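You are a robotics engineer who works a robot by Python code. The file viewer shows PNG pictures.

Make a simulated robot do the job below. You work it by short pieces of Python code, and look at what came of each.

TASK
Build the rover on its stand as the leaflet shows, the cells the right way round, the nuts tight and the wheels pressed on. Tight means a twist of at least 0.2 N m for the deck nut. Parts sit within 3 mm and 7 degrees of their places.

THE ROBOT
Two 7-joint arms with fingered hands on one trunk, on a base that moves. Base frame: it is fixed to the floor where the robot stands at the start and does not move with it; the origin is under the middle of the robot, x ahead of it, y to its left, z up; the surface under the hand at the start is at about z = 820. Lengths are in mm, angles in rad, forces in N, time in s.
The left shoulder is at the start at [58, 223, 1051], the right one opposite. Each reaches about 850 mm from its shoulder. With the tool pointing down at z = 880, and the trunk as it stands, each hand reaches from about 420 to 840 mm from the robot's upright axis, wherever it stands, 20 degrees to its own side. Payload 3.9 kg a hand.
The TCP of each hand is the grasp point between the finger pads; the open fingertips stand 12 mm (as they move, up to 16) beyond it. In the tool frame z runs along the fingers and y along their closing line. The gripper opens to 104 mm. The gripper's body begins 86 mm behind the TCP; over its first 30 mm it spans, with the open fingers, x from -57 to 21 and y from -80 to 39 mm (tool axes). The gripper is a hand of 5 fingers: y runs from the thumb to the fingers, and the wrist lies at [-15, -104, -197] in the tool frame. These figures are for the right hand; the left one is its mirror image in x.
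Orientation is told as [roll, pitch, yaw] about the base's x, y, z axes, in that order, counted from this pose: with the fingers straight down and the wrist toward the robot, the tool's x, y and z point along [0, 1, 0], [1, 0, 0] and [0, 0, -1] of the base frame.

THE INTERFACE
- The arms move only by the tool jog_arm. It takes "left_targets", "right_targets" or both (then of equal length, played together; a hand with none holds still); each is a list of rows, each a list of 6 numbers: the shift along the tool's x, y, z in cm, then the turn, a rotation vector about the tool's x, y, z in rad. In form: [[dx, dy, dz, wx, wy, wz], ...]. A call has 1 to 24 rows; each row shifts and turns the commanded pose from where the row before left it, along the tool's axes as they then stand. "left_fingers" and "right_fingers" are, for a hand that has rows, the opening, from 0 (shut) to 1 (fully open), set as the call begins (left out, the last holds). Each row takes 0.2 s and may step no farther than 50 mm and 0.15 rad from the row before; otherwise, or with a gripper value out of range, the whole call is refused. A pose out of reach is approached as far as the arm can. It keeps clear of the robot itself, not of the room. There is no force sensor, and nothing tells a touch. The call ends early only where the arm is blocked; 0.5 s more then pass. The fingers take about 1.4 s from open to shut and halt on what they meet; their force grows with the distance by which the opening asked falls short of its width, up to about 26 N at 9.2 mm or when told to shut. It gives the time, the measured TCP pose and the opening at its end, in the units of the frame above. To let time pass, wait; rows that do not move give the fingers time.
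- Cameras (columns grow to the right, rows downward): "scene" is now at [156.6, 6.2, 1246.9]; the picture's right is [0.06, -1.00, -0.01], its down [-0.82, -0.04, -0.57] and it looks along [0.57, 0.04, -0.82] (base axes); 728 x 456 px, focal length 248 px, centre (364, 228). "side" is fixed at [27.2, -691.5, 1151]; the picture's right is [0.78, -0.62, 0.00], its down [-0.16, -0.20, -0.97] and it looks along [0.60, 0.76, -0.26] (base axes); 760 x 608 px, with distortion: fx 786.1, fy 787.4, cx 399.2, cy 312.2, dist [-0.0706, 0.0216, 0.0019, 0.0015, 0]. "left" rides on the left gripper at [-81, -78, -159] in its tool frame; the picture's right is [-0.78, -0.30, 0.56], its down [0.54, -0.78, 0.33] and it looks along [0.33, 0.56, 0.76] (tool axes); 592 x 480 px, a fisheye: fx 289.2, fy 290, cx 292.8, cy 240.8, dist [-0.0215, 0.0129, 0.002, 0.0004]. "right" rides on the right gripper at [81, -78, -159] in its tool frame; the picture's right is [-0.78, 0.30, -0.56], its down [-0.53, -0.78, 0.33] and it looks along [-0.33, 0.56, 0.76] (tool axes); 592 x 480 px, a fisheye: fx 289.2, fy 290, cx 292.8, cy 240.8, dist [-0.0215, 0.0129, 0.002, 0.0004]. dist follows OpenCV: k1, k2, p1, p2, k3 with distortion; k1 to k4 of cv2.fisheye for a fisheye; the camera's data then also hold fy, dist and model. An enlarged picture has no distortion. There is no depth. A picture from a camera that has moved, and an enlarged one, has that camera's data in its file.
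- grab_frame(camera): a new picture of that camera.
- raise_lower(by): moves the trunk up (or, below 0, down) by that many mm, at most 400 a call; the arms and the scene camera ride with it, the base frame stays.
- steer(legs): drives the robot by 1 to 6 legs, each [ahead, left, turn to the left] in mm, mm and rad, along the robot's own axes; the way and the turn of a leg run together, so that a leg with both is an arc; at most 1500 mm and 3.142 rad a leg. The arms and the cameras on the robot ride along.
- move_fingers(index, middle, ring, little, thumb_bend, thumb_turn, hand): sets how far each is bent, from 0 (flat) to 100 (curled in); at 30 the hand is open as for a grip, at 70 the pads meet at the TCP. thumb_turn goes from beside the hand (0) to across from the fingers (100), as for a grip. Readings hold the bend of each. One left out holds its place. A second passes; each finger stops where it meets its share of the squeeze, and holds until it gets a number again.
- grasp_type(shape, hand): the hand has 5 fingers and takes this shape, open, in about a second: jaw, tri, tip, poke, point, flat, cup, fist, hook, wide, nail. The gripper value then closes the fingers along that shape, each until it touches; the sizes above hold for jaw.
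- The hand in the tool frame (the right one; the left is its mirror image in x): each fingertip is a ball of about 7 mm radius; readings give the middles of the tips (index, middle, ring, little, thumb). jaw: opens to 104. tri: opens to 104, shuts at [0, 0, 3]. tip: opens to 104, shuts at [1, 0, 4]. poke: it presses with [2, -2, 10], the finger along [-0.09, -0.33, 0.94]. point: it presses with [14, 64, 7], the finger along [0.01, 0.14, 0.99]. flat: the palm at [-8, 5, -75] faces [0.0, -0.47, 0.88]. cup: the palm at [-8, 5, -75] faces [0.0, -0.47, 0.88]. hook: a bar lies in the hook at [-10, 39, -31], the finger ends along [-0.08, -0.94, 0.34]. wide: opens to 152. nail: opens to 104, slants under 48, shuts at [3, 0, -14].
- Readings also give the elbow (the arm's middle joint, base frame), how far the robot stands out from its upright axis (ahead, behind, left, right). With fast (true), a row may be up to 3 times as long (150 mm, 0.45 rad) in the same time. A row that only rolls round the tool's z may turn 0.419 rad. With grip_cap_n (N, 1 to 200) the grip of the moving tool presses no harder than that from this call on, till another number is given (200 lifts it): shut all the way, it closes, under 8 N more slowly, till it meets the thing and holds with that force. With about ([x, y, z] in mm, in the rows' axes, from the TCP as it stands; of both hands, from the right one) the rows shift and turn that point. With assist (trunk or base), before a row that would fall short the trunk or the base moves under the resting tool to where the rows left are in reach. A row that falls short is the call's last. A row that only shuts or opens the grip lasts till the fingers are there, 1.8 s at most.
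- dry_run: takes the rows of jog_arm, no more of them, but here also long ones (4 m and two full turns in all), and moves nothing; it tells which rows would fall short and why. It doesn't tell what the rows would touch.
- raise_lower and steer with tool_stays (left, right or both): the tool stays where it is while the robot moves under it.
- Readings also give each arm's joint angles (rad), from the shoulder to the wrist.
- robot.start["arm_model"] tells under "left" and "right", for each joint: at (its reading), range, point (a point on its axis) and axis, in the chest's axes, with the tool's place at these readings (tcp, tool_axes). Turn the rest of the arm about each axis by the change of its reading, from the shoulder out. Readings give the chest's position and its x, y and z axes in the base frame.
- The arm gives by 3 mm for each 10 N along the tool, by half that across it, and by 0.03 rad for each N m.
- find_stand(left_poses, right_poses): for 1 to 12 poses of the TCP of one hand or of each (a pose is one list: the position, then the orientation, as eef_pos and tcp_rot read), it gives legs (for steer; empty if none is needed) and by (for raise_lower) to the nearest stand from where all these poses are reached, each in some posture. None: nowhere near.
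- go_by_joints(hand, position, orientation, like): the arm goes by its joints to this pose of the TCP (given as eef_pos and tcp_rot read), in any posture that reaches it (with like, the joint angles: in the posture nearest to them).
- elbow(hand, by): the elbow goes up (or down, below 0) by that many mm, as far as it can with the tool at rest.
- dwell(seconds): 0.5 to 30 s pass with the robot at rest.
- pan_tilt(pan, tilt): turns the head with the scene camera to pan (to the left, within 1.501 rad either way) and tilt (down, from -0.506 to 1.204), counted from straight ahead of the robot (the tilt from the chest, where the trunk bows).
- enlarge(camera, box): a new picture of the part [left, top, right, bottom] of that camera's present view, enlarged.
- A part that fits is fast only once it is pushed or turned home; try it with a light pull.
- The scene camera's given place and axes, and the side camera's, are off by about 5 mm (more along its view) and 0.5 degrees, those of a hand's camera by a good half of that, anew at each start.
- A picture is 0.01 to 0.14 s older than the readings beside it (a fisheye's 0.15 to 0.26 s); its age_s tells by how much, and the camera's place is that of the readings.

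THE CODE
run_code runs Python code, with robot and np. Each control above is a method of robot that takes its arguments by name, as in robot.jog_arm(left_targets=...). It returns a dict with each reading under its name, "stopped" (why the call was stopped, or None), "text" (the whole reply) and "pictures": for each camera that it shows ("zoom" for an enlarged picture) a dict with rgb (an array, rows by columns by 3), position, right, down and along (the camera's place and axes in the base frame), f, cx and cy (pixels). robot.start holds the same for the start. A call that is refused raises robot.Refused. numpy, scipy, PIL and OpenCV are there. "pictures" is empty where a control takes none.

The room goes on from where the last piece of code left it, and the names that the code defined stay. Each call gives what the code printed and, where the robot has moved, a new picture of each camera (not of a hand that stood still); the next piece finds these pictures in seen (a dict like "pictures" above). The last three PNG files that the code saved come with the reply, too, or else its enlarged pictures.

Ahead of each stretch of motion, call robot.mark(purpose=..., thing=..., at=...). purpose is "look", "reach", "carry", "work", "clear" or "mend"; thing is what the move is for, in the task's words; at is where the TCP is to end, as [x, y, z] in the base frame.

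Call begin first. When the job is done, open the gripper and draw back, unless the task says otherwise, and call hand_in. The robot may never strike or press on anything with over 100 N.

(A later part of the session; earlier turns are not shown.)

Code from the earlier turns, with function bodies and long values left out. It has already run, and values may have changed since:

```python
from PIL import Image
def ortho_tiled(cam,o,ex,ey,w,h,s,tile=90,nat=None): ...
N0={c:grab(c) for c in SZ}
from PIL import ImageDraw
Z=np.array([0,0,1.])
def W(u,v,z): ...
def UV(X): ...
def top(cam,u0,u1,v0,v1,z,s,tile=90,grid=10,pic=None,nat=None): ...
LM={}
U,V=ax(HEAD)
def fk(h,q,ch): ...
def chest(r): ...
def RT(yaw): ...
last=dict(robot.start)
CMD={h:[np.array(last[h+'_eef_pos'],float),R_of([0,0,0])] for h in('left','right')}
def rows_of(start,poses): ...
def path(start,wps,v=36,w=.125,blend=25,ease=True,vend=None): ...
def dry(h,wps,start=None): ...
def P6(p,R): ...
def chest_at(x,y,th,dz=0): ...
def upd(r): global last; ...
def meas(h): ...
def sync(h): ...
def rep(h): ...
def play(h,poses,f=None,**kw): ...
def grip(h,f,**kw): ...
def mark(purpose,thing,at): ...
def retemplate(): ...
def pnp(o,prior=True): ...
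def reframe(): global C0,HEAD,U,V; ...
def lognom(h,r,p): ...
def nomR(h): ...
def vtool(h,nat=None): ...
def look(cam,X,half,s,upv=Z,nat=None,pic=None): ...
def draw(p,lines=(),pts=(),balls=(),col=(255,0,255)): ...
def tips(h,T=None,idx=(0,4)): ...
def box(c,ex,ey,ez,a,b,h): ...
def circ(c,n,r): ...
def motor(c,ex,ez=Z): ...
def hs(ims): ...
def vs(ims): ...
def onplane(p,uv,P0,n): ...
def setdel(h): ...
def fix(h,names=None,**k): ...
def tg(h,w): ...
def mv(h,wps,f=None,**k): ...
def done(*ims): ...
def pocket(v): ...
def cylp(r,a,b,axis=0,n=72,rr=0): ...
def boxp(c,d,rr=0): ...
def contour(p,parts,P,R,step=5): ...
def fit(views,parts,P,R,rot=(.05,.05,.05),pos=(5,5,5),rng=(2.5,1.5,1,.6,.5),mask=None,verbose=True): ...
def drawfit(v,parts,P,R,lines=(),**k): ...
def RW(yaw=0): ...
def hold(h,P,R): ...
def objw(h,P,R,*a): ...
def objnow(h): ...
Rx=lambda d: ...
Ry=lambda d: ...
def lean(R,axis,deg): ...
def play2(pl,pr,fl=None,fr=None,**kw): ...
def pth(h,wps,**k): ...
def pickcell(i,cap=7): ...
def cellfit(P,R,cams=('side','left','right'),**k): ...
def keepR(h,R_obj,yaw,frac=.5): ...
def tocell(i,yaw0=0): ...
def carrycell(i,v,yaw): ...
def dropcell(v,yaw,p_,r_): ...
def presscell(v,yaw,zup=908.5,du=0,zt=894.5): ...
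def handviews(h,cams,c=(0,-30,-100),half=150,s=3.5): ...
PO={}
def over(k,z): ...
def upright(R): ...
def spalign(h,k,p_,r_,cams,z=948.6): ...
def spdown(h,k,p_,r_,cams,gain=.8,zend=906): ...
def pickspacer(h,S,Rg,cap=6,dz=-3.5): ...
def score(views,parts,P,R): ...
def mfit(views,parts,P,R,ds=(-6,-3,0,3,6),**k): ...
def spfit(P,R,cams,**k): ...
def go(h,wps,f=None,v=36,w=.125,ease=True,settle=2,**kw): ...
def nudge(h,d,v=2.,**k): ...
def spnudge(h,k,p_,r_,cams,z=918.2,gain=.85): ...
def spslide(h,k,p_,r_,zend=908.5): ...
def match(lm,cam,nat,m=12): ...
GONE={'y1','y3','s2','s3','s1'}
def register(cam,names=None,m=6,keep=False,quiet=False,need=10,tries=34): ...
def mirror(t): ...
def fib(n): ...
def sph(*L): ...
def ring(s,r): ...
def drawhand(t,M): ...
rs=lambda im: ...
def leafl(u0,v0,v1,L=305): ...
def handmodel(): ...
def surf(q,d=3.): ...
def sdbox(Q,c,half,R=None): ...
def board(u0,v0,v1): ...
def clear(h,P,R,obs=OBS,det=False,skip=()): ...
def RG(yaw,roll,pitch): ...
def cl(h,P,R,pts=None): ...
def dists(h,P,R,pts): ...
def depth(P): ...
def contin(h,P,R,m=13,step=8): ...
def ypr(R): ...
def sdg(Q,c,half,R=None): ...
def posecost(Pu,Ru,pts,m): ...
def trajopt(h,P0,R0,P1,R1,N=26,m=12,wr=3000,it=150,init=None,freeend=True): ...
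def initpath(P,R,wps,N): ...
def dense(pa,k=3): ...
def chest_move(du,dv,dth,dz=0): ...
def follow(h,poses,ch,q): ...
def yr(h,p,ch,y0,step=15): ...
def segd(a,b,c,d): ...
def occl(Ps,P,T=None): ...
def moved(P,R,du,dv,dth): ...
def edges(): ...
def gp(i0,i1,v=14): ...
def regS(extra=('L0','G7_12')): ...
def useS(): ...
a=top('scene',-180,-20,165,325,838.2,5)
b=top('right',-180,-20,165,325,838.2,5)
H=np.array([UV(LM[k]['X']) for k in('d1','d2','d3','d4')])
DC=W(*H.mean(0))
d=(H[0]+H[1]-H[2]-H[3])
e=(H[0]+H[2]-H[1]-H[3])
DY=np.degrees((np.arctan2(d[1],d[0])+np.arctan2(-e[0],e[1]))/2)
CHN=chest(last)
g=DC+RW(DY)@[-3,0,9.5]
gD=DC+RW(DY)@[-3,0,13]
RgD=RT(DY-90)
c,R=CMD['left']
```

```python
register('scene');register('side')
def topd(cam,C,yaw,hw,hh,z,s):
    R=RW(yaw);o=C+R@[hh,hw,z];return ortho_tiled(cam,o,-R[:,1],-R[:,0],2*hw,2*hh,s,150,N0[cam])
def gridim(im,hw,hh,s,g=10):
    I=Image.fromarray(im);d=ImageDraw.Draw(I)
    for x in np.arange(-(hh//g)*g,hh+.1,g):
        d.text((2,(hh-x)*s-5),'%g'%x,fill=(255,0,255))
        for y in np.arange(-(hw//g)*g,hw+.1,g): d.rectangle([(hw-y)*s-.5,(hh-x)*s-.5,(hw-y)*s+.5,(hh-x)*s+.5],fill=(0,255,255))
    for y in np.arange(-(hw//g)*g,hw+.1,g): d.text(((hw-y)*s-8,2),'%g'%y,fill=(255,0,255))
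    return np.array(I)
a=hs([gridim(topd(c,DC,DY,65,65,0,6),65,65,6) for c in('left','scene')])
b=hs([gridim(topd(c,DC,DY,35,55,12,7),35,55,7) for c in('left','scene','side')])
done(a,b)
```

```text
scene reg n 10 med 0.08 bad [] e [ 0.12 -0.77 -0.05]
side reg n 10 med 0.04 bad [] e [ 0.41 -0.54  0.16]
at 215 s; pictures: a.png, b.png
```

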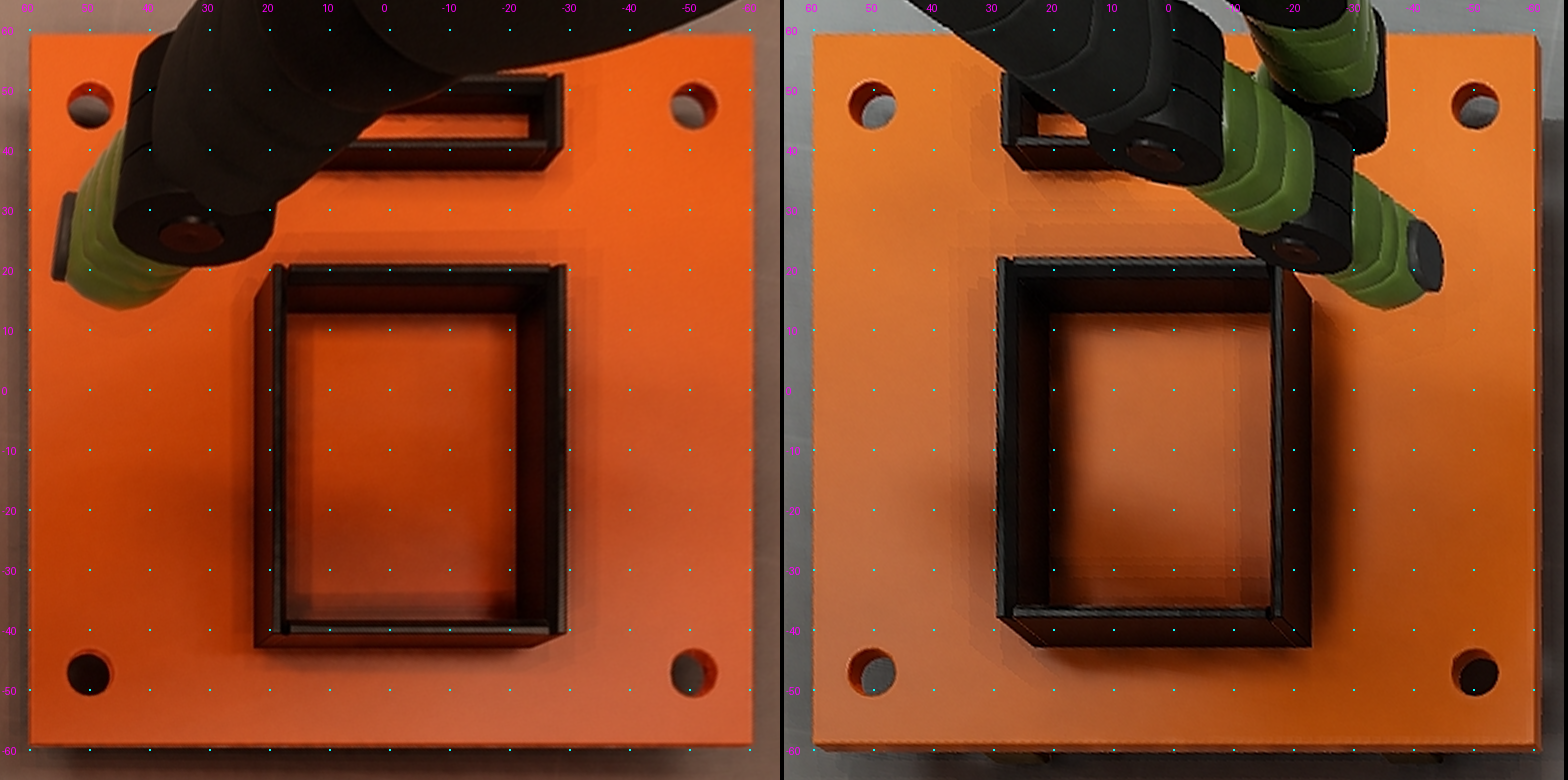

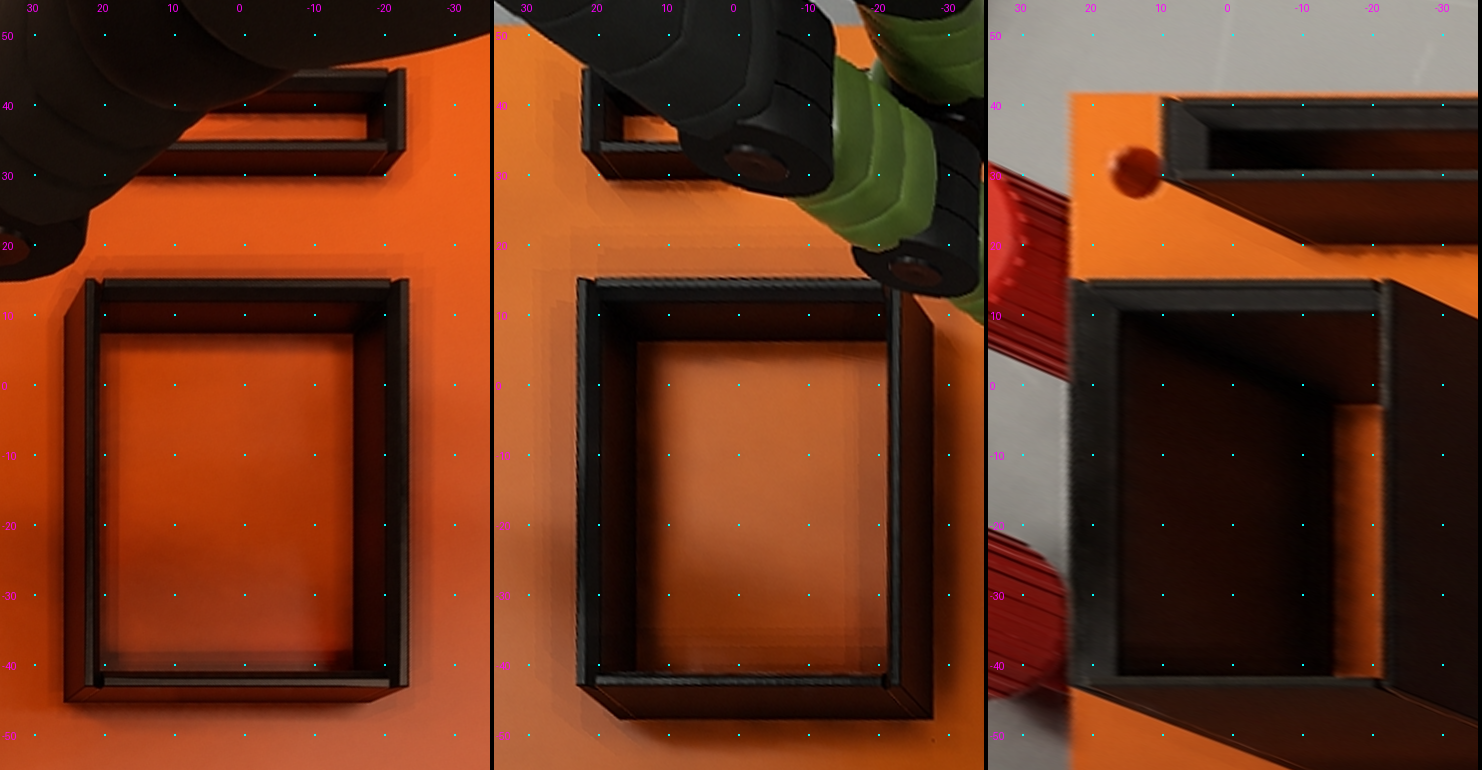

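```python
def ring2(c,r,n=48):
    t=np.linspace(0,2*np.pi,n,endpoint=False);return np.array(c)+np.c_[r*np.cos(t),r*np.sin(t),0*t]
DH={k:np.array([sx*47.18,sy*50.24,0]) for k,(sx,sy) in dict(FL=(1,1),FR=(1,-1),RL=(-1,1),RR=(-1,-1)).items()}
DECK=[boxp([0,0,-1.6],[118.4,120.6,3.2])]+[(ring2(c,3.85),) for c in DH.values()]
mv('left',[(gD+12*Z,RgD,14),(gD+3*Z,RgD,6)],f=.58)
fix('left');print(last['left_fingertips'],last['left_width'])
P,R=vtool('left');Rd=RW(DY)
for t in tips('left',idx=(0,1,4)): print(Rd.T@(t-DC))
vw=[look(c,DC+8*Z,(50,30),8) for c in('left','scene','side')]
done(vs([hs([draw(v,balls=[(t,7.5) for t in tips('left',idx=(0,1,4))]) for v in vw[:2]]),draw(vw[2],balls=[(t,7.5) for t in tips('left',idx=(0,1,4))])]))
```

```text
left t 217.0 cmd [-105.89  245.03  852.55] meas-cmd [-0.93 -0.87  2.45] rot(mrad) [3.3 0.4 0.9] w 59.6 q [ 2.18  1.56 -2.    2.42  1.9  -1.   -0.56]
left reg n 10 med 0.08 bad [] e [-0.23  0.59  1.46]
left true [-104.31  245.02  855.13] true-cmd [ 1.59 -0.01  2.58] rot mrad [ 3.1  2.  -0.4]
[[-8.3, 37.2, 4.0], [8.8, 37.1, 4.6], [24.9, -6.7, -55.5], [36.6, -7.8, -62.5], [0.0, -37.8, 3.4]] 59.6
[-10.91 -36.42  12.61]
[  6.19 -36.24  12.01]
[-2.94 38.61 13.51]
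at 217 s; pictures: scene, left, side, a.png
```

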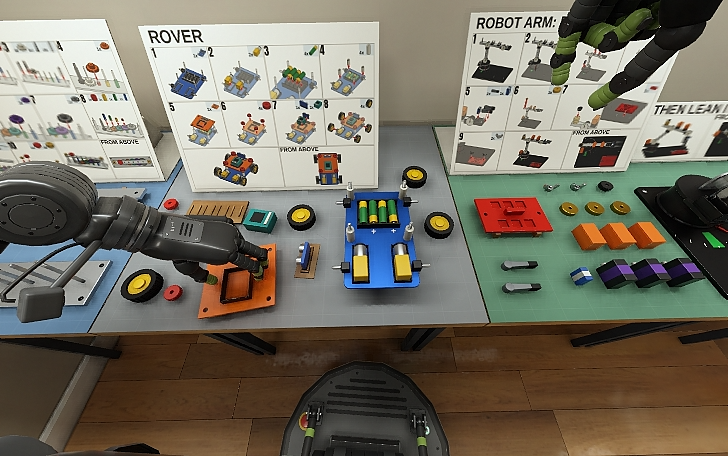

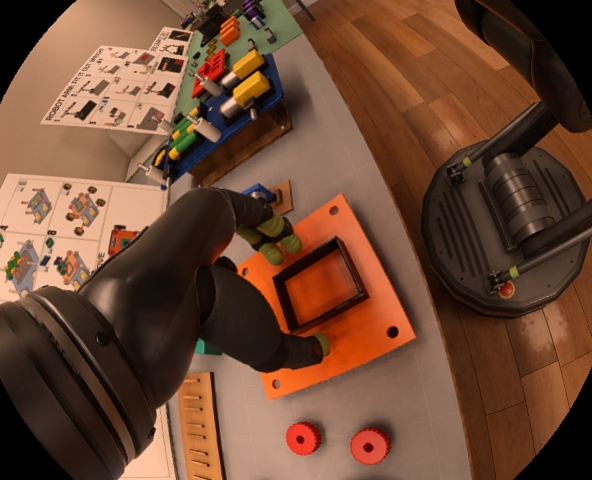

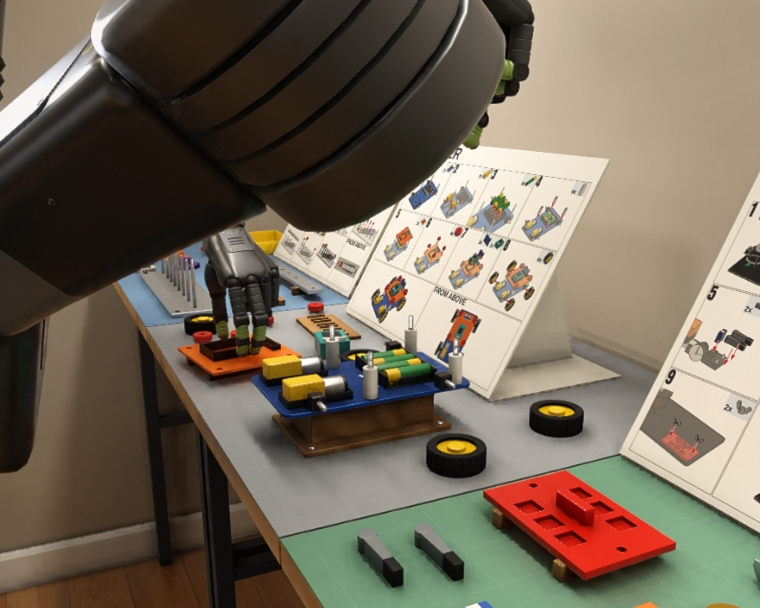

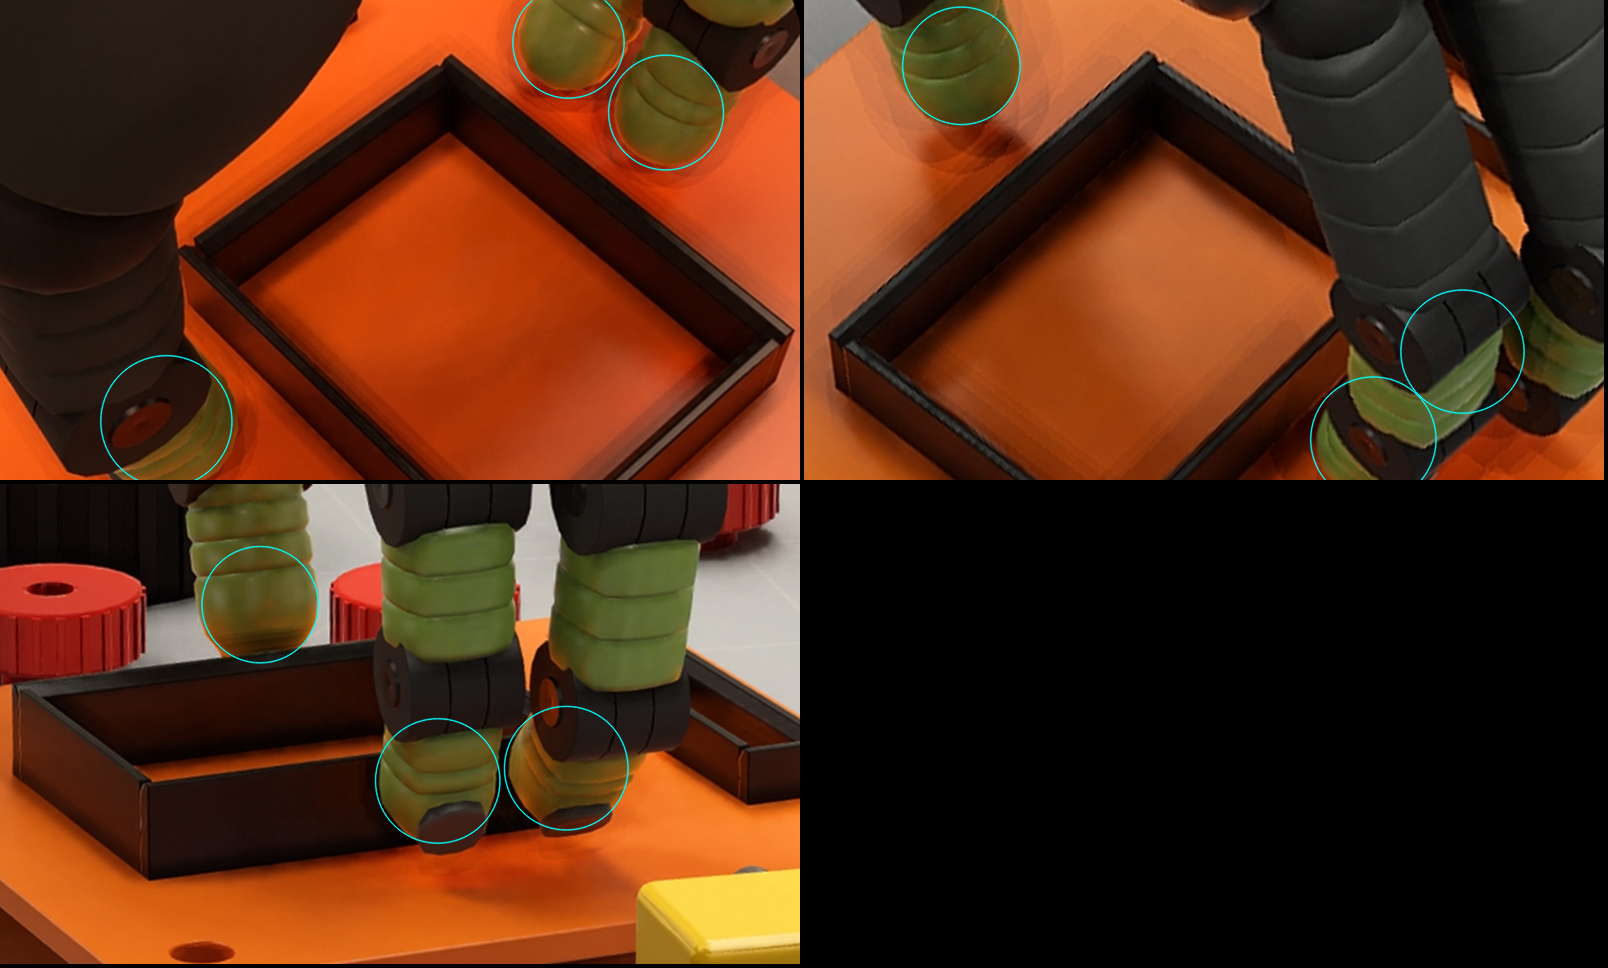

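```python
nudge('left',Rd@[0,-1.6,-3.7],v=3,settle=0)
grip('left',0,grip_cap_n=12);print(last['left_fingertips'])
GONE|={'d1','d2','d3','d4'}
fix('left')
for t in tips('left',idx=(0,1,4)): print(Rd.T@(t-DC))
def deckfit(P,R,cams,s=5,**k):
    vw=[look(c,P,(90,75) if c!='side' else (90,45),s) for c in cams]
    p_,r_=fit(vw,DECK,P,R,**k);print('yaw',np.degrees(np.arctan2(r_[:,0]@V,r_[:,0]@U)).round(2),'tilt u,v deg',np.degrees([r_[:,2]@U,r_[:,2]@V]))
    return p_,r_,[drawfit(v,DECK,p_,r_) for v in vw]
p_,r_,ims=deckfit(DC,Rd,('left','scene','side'))
done(hs(ims[:2]),ims[2])
```

```text
left t 218.1 cmd [-105.63  243.45  848.85] meas-cmd [1.31 0.02 1.55] rot(mrad) [3.3 0.4 0.9] w 59.6 q [ 2.17  1.55 -2.01  2.41  1.89 -0.99 -0.56]
left t 219.4 cmd [-105.63  243.45  848.85] meas-cmd [1.39 0.14 1.45] rot(mrad) [3.3 0.4 0.9] w 41.7 q [ 2.17  1.55 -2.01  2.41  1.89 -0.99 -0.56]
[[-8.5, 28.0, 4.3], [9.3, 28.2, 4.1], [25.7, -6.7, -58.2], [36.3, -8.2, -64.1], [-0.4, -28.4, 3.3]]
left reg n 10 med 0.04 bad [] e [-1.44 -0.16  0.76]
left true [-103.58  243.43  851.45] true-cmd [ 2.05 -0.02  2.6 ] rot mrad [3.5 1.  0.1]
[-10.68 -28.91   8.65]
[  7.12 -29.02   8.87]
[-2.86 27.53  9.9 ]
fit [-101.45  245.06  838.22] drot deg [ 0.22 -0.26  0.38] inl [0.58, 0.61, 0.52]
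yaw 9.84 tilt u,v deg [-0.21 -0.26]
at 219 s; pictures: scene, left, side, a.png, b.png
```

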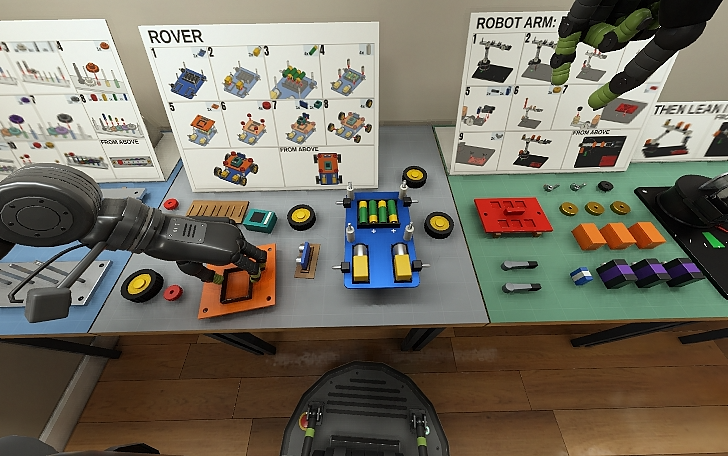

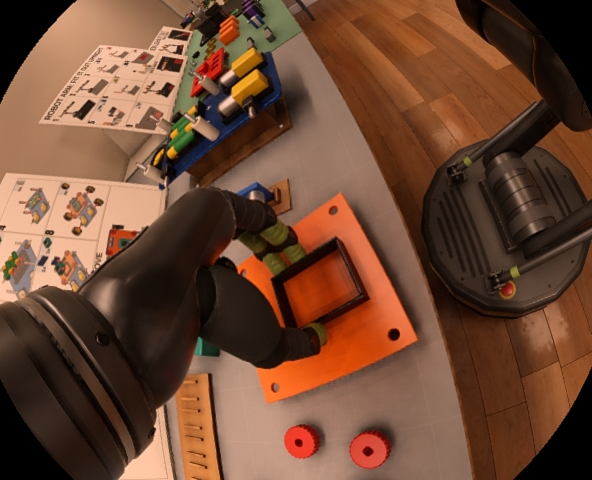

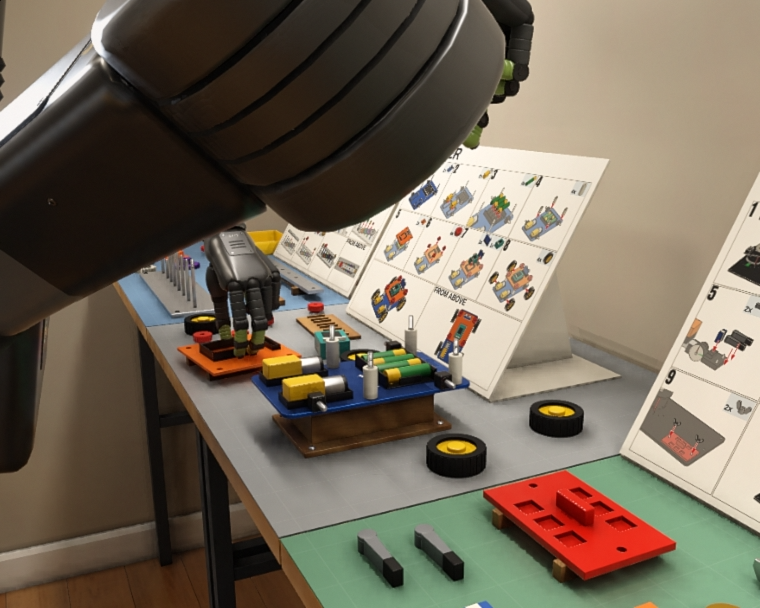

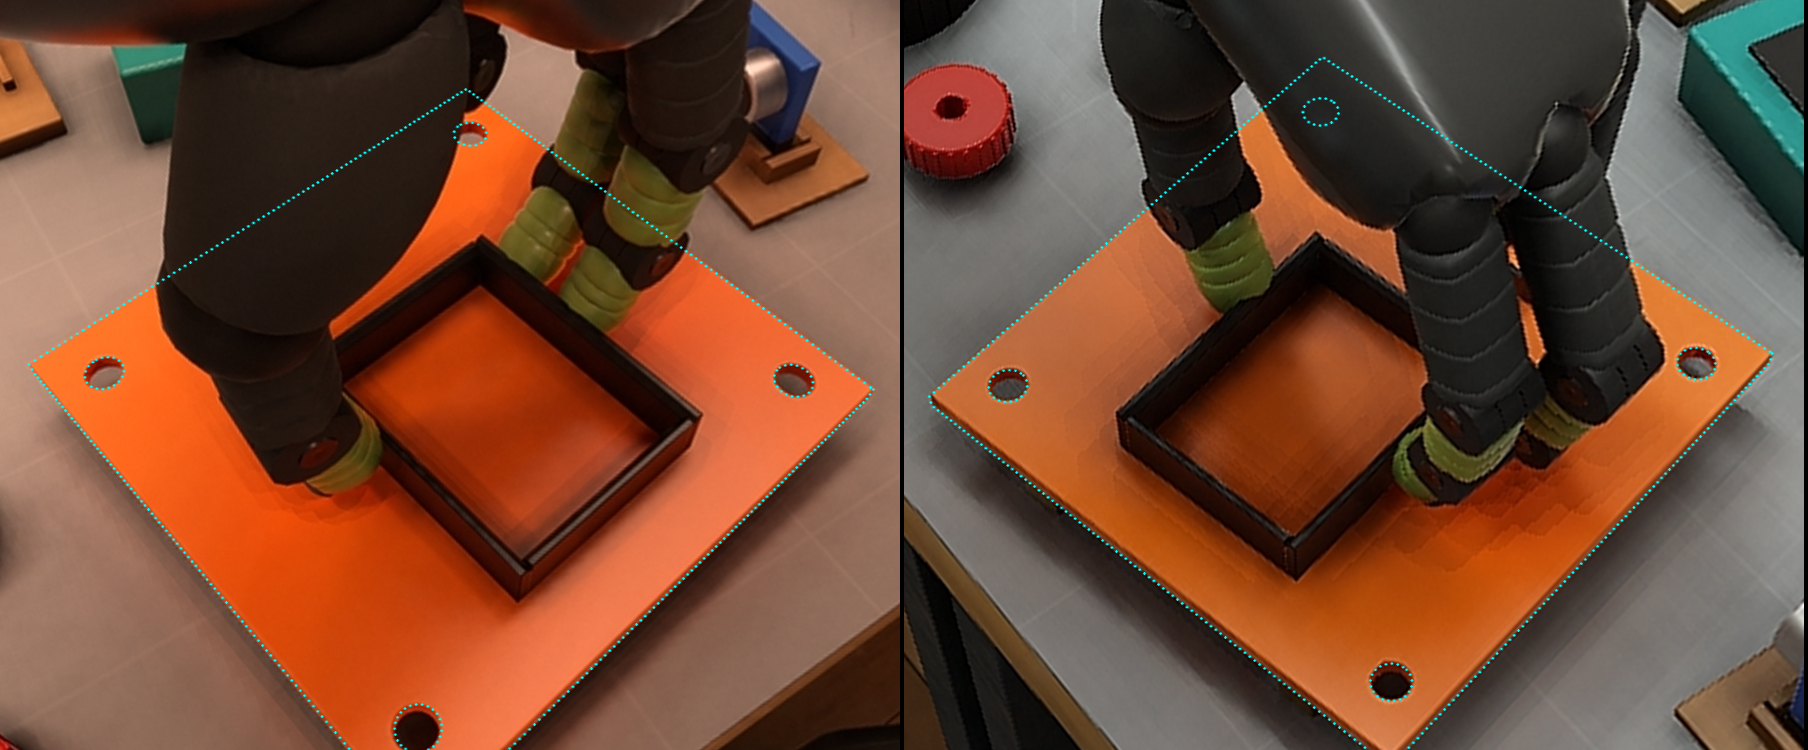

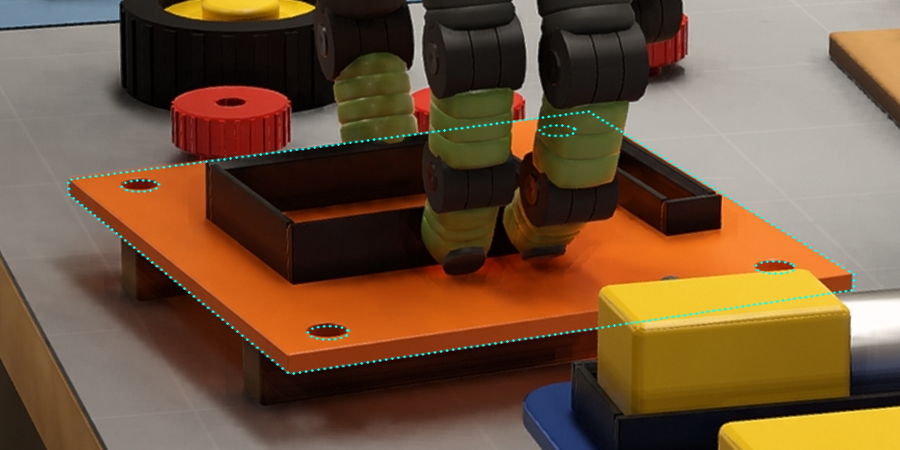

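```python
vw=[look(c,DC,(90,75) if c!='side' else (90,45),5) for c in ('left','scene','side')]
for th in(3.2,3.6,4.0,4.4):
    D_=[boxp([0,0,-th/2],[118.4,120.6,th])]+DECK[1:];print(th,end=' ');fit(vw,D_,p_,r_,rng=(1,.6,.5))
DTH=4.0;DECK[0]=boxp([0,0,-DTH/2],[118.4,120.6,DTH])
p_,r_=fit(vw,DECK,p_,r_,rng=(1,.6,.5));hold('left',p_,r_)
PC=np.mean([over(k,0) for k in PO],0);print(UV(PC))
def deckat(zb): return PC+(zb+DTH-PC[2])*Z
mark('carry','deck',objw('left',deckat(901.1),RW())[0])
mv('left',[objw('left',p_+8*Z,r_,6),objw('left',p_+75*Z,r_,25),objw('left',W(-50,125,955),RW(5),32),objw('left',deckat(942),RW(),28),objw('left',deckat(924),RW(),8)])
fix('left');register('scene');register('side')
p_,r_,ims=deckfit(*objnow('left'),('left','scene','side'))
def holeoff(p,r):
    for k in DH: print(k,(UV(p+r@(DH[k]-[0,0,DTH]))-UV(over(k,917.1))).round(2),end='  ')
    print()
holeoff(p_,r_)
done(hs(ims[:2]),ims[2])
```

```text
3.2 fit [-101.45  245.06  838.22] drot deg [-0.01  0.   -0.01] inl [0.58, 0.61, 0.52]
3.6 fit [-101.42  245.1   838.35] drot deg [-0.09  0.16 -0.05] inl [0.62, 0.64, 0.66]
4.0 fit [-101.37  245.14  838.44] drot deg [-0.22  0.31 -0.11] inl [0.62, 0.57, 0.61]
4.4 fit [-101.29  245.13  838.52] drot deg [-0.35  0.51 -0.14] inl [0.44, 0.5, 0.51]
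fit [-101.37  245.14  838.44] drot deg [-0.22  0.31 -0.11] inl [0.62, 0.57, 0.61]
in tool [ 2.45 -1.26 13.02]
[-0.17 -0.15  0.  ]
left t 224.1 cmd [ -4.7   -1.44 938.41] meas-cmd [-1.27 -0.28  1.39] rot(mrad) [-2.6 -0.6  0.9] w 39.7 q [ 2.2   0.55 -1.86  1.89  2.13 -0.8  -0.34]
left reg n 8 med 0.04 bad [] e [-1.5   0.08  2.19]
left true [ -2.88  -3.27 940.59] true-cmd [ 1.83 -1.83  2.18] rot mrad [-1.  -1.6  0.3]
scene reg n 10 med 0.05 bad [] e [ 0.43 -0.85  0.21]
side reg n 10 med 0.04 bad [] e [ 0.56 -0.29  0.15]
fit [ -0.85  -1.42 928.1 ] drot deg [-0.1   1.48 -0.26] inl [0.24, 0.69, 0.46]
yaw -0.26 tilt u,v deg [1.33 0.35]
FL [-0.63 -1.43  5.59]  FR [-0.97 -1.51  6.22]  RL [-0.59 -1.1   7.79]  RR [-0.91 -1.14  8.42]
at 224 s; pictures: scene, left, side, a.png, b.png
```

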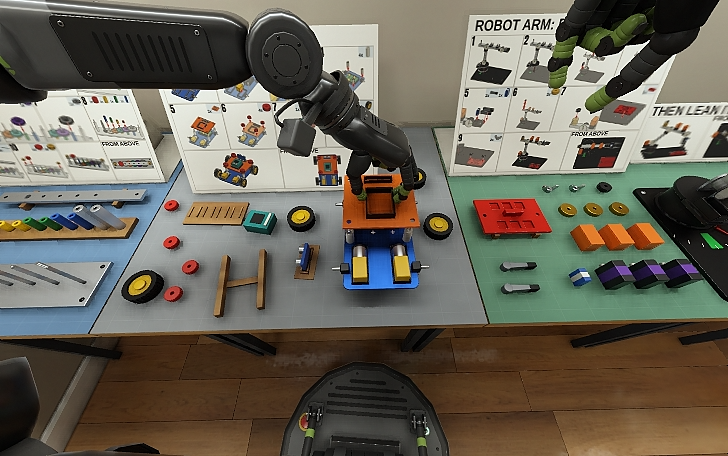

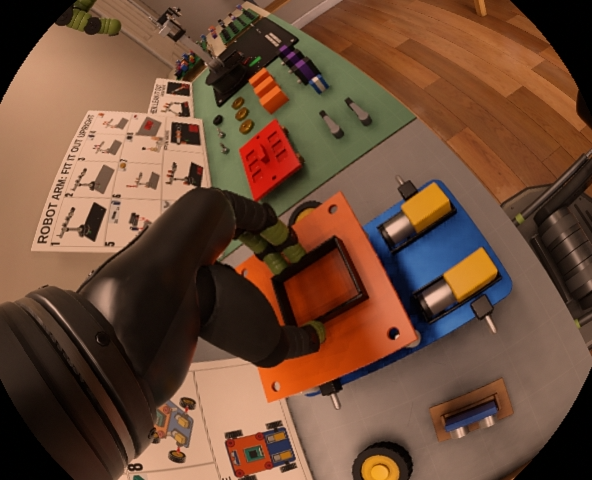

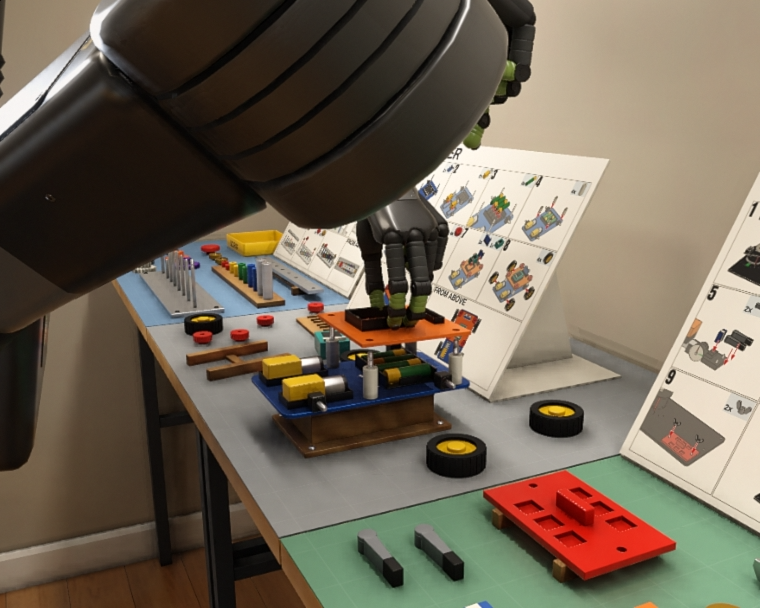

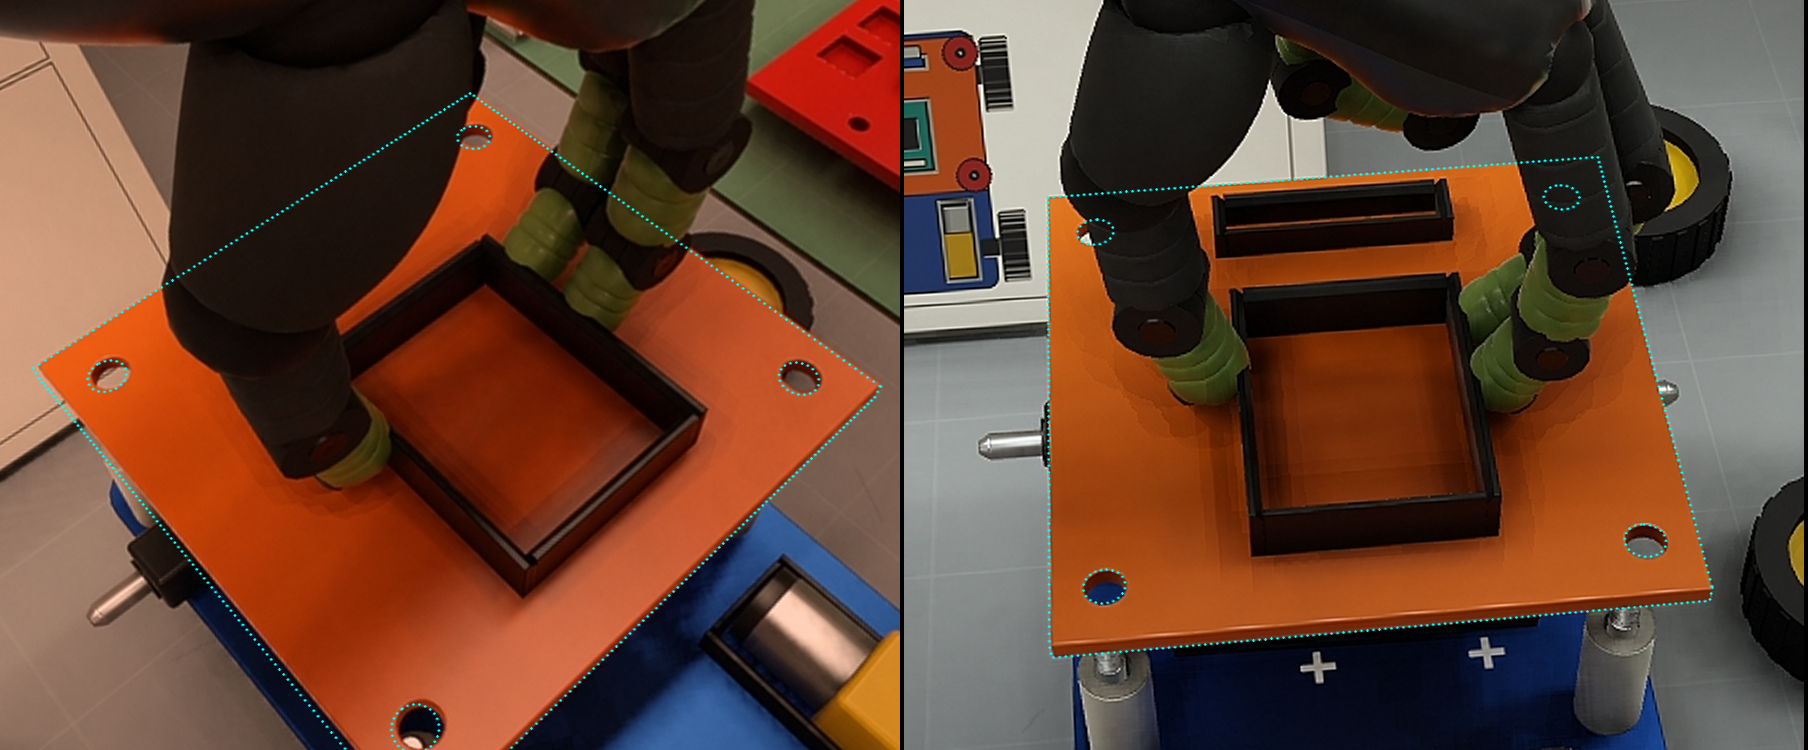

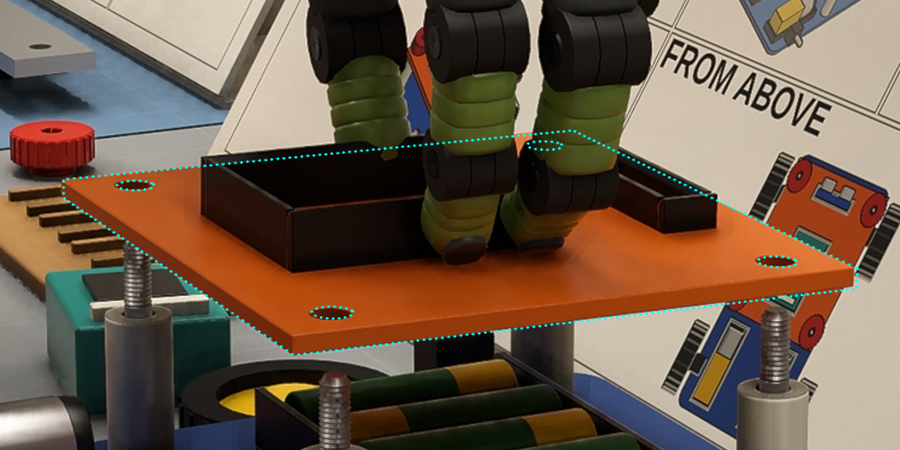

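```python
DTH=3.7;DECK[0]=boxp([0,0,-DTH/2],[118.4,120.6,DTH])
vw=[look(c,p_,(90,90) if c!='side' else (90,45),5) for c in ('left','scene','side')]
for s in([0],[1],[2],[0,1],[0,2],[1,2],[0,1,2]):
    print(s,end=' ');a,b=fit([vw[i] for i in s],DECK,p_,r_,rng=(2.5,2,1.5,1,.6,.5),pos=(2,2,2));a,b=fit([vw[i] for i in s],DECK,a,b,rng=(1.5,1,.6,.5),verbose=False);holeoff(a,b)
p_,r_=a,b
done(hs([drawfit(v,DECK,a,b) for v in vw[:2]]),drawfit(vw[2],DECK,a,b))
```

```text
[0] fit [ -0.76  -2.42 927.83] drot deg [ 0.18 -0.26  0.14] inl [0.7]
FL [-0.63 -2.31  5.99]  FR [-0.73 -2.39  6.29]  RL [-0.59 -2.2   7.76]  RR [-0.68 -2.24  8.06]  
[1] fit [ -0.54  -1.49 927.6 ] drot deg [ 0.19 -0.19  0.13] inl [0.79]
FL [-0.4  -1.38  5.71]  FR [-0.52 -1.46  6.  ]  RL [-0.37 -1.26  7.59]  RR [-0.47 -1.3   7.87]  
[2] fit [ -0.86  -0.43 927.92] drot deg [ 0.2  -0.2   0.19] inl [0.64]
FL [-0.65  0.03  5.96]  FR [-0.66 -0.05  6.23]  RL [-0.62  0.04  7.82]  RR [-0.61  0.    8.08]  
[0, 1] fit [ -0.77  -1.49 927.88] drot deg [ 0.22 -0.15  0.15] inl [0.31, 0.79]
FL [-0.66 -1.36  5.99]  FR [-0.75 -1.45  6.22]  RL [-0.62 -1.27  7.94]  RR [-0.7  -1.31  8.17]  
[0, 2] fit [ -0.87  -2.34 928.32] drot deg [0.12 0.   0.14] inl [0.58, 0.41]
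FL [-0.76 -2.22  6.21]  FR [-0.87 -2.31  6.63]  RL [-0.72 -2.12  8.41]  RR [-0.81 -2.16  8.83]  
[1, 2] fit [ -1.    -1.44 928.14] drot deg [ 0.14 -0.14  0.06] inl [0.76, 0.64]
FL [-0.81 -1.38  6.17]  FR [-1.05 -1.47  6.55]  RL [-0.77 -1.15  8.13]  RR [-1.   -1.2   8.51]  
[0, 1, 2] fit [ -0.86  -1.45 928.04] drot deg [ 0.06 -0.15  0.06] inl [0.31, 0.76, 0.54]
FL [-0.67 -1.41  6.  ]  FR [-0.91 -1.49  6.53]  RL [-0.63 -1.17  7.95]  RR [-0.86 -1.21  8.48]
at 224 s; pictures: a.png, b.png
```

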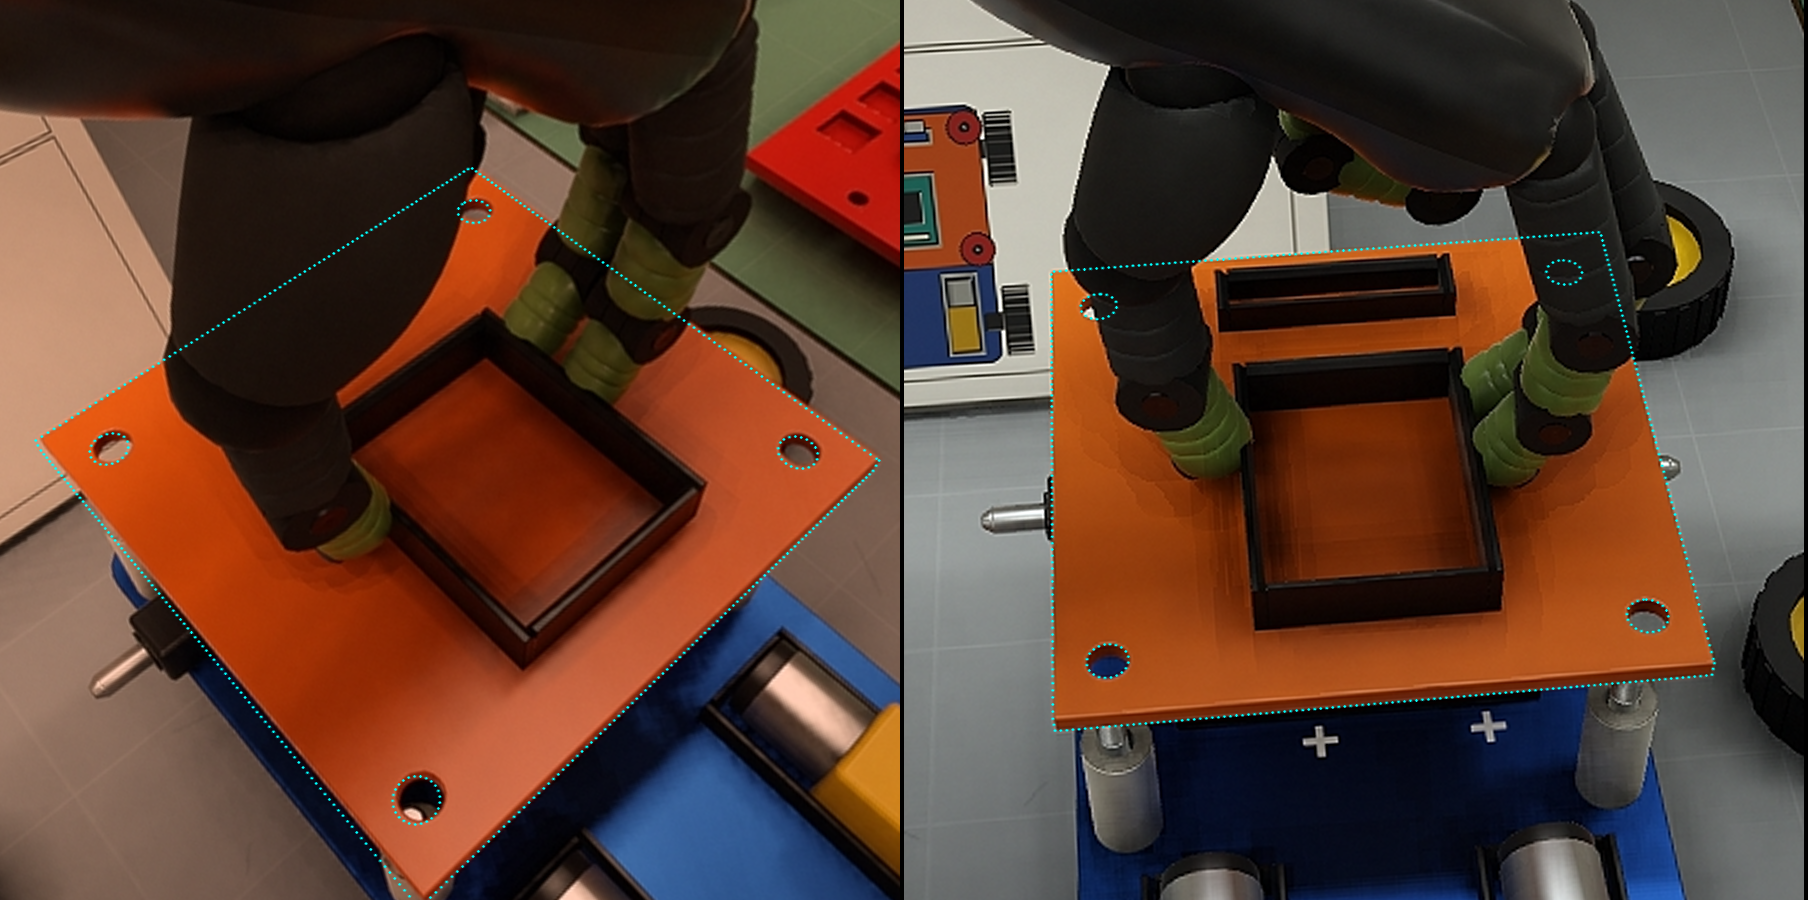

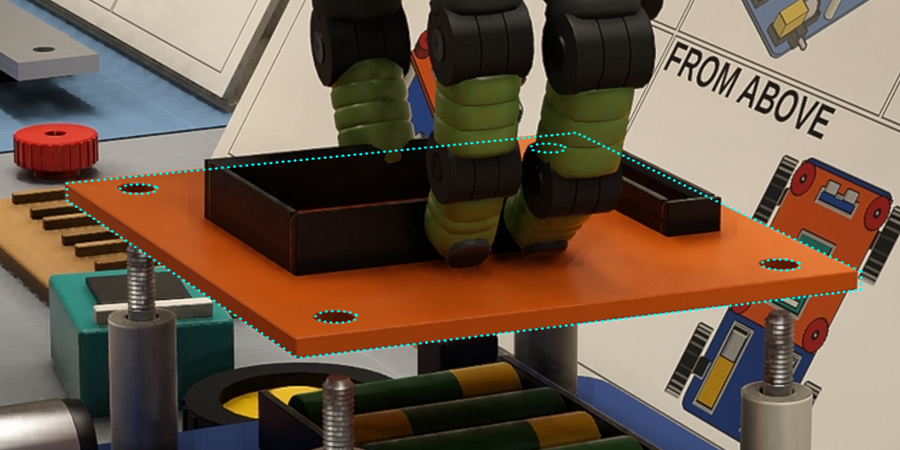

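```python
hold('left',p_,r_)
nudge('left',W(.65,1.4,-4.4)-W(0,0,0),v=2,settle=3)
fix('left');register('scene');register('side')
P,R=objnow('left')
vw=[look(c,P,(90,90) if c!='side' else (90,45),5) for c in ('left','scene','side')]
for s in([0],[1],[0,1,2]):
    print(s,end=' ');a,b=fit([vw[i] for i in s],DECK,P,R,rng=(2.5,2,1.5,1,.6,.5),pos=(2,2,2));holeoff(a,b)
p_,r_=a,b
done(hs([drawfit(v,DECK,a,b) for v in vw[:2]]),drawfit(vw[2],DECK,a,b))
```

```text
in tool [ 1.95 -1.82 12.56]
left t 225.5 cmd [ -4.05  -0.04 934.01] meas-cmd [-0.67 -0.38  0.79] rot(mrad) [-0.6 -3.6 -2.1] w 39.7 q [ 2.19  0.56 -1.87  1.89  2.12 -0.79 -0.34]
left reg n 8 med 0.03 bad [] e [-1.45  0.65  1.34]
left true [ -2.64  -1.54 935.9 ] true-cmd [ 1.41 -1.5   1.89] rot mrad [-0.7 -1.7  0.2]
scene reg n 10 med 0.07 bad [] e [ 0.24 -0.63  0.06]
side reg n 10 med 0.04 bad [] e [ 0.53 -0.31  0.23]
[0] fit [ -0.55  -0.71 923.05] drot deg [ 0.12 -0.1   0.08] inl [0.69]
FL [-0.41 -0.59  1.22]  FR [-0.52 -0.67  1.52]  RL [-0.37 -0.48  2.99]  RR [-0.47 -0.52  3.29]  
[1] fit [  0.35  -0.53 922.5 ] drot deg [ 0.11 -0.08  0.07] inl [0.77]
FL [ 0.49 -0.42  0.65]  FR [ 0.37 -0.5   0.96]  RL [ 0.52 -0.3   2.45]  RR [ 0.42 -0.34  2.76]  
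[0, 1, 2] fit [ -0.55  -0.63 923.28] drot deg [ 0.14 -0.04  0.09] inl [0.66, 0.39, 0.63]
FL [-0.43 -0.49  1.42]  FR [-0.52 -0.58  1.68]  RL [-0.39 -0.41  3.29]  RR [-0.47 -0.45  3.55]
at 226 s; pictures: scene, left, side, a.png, b.png
```

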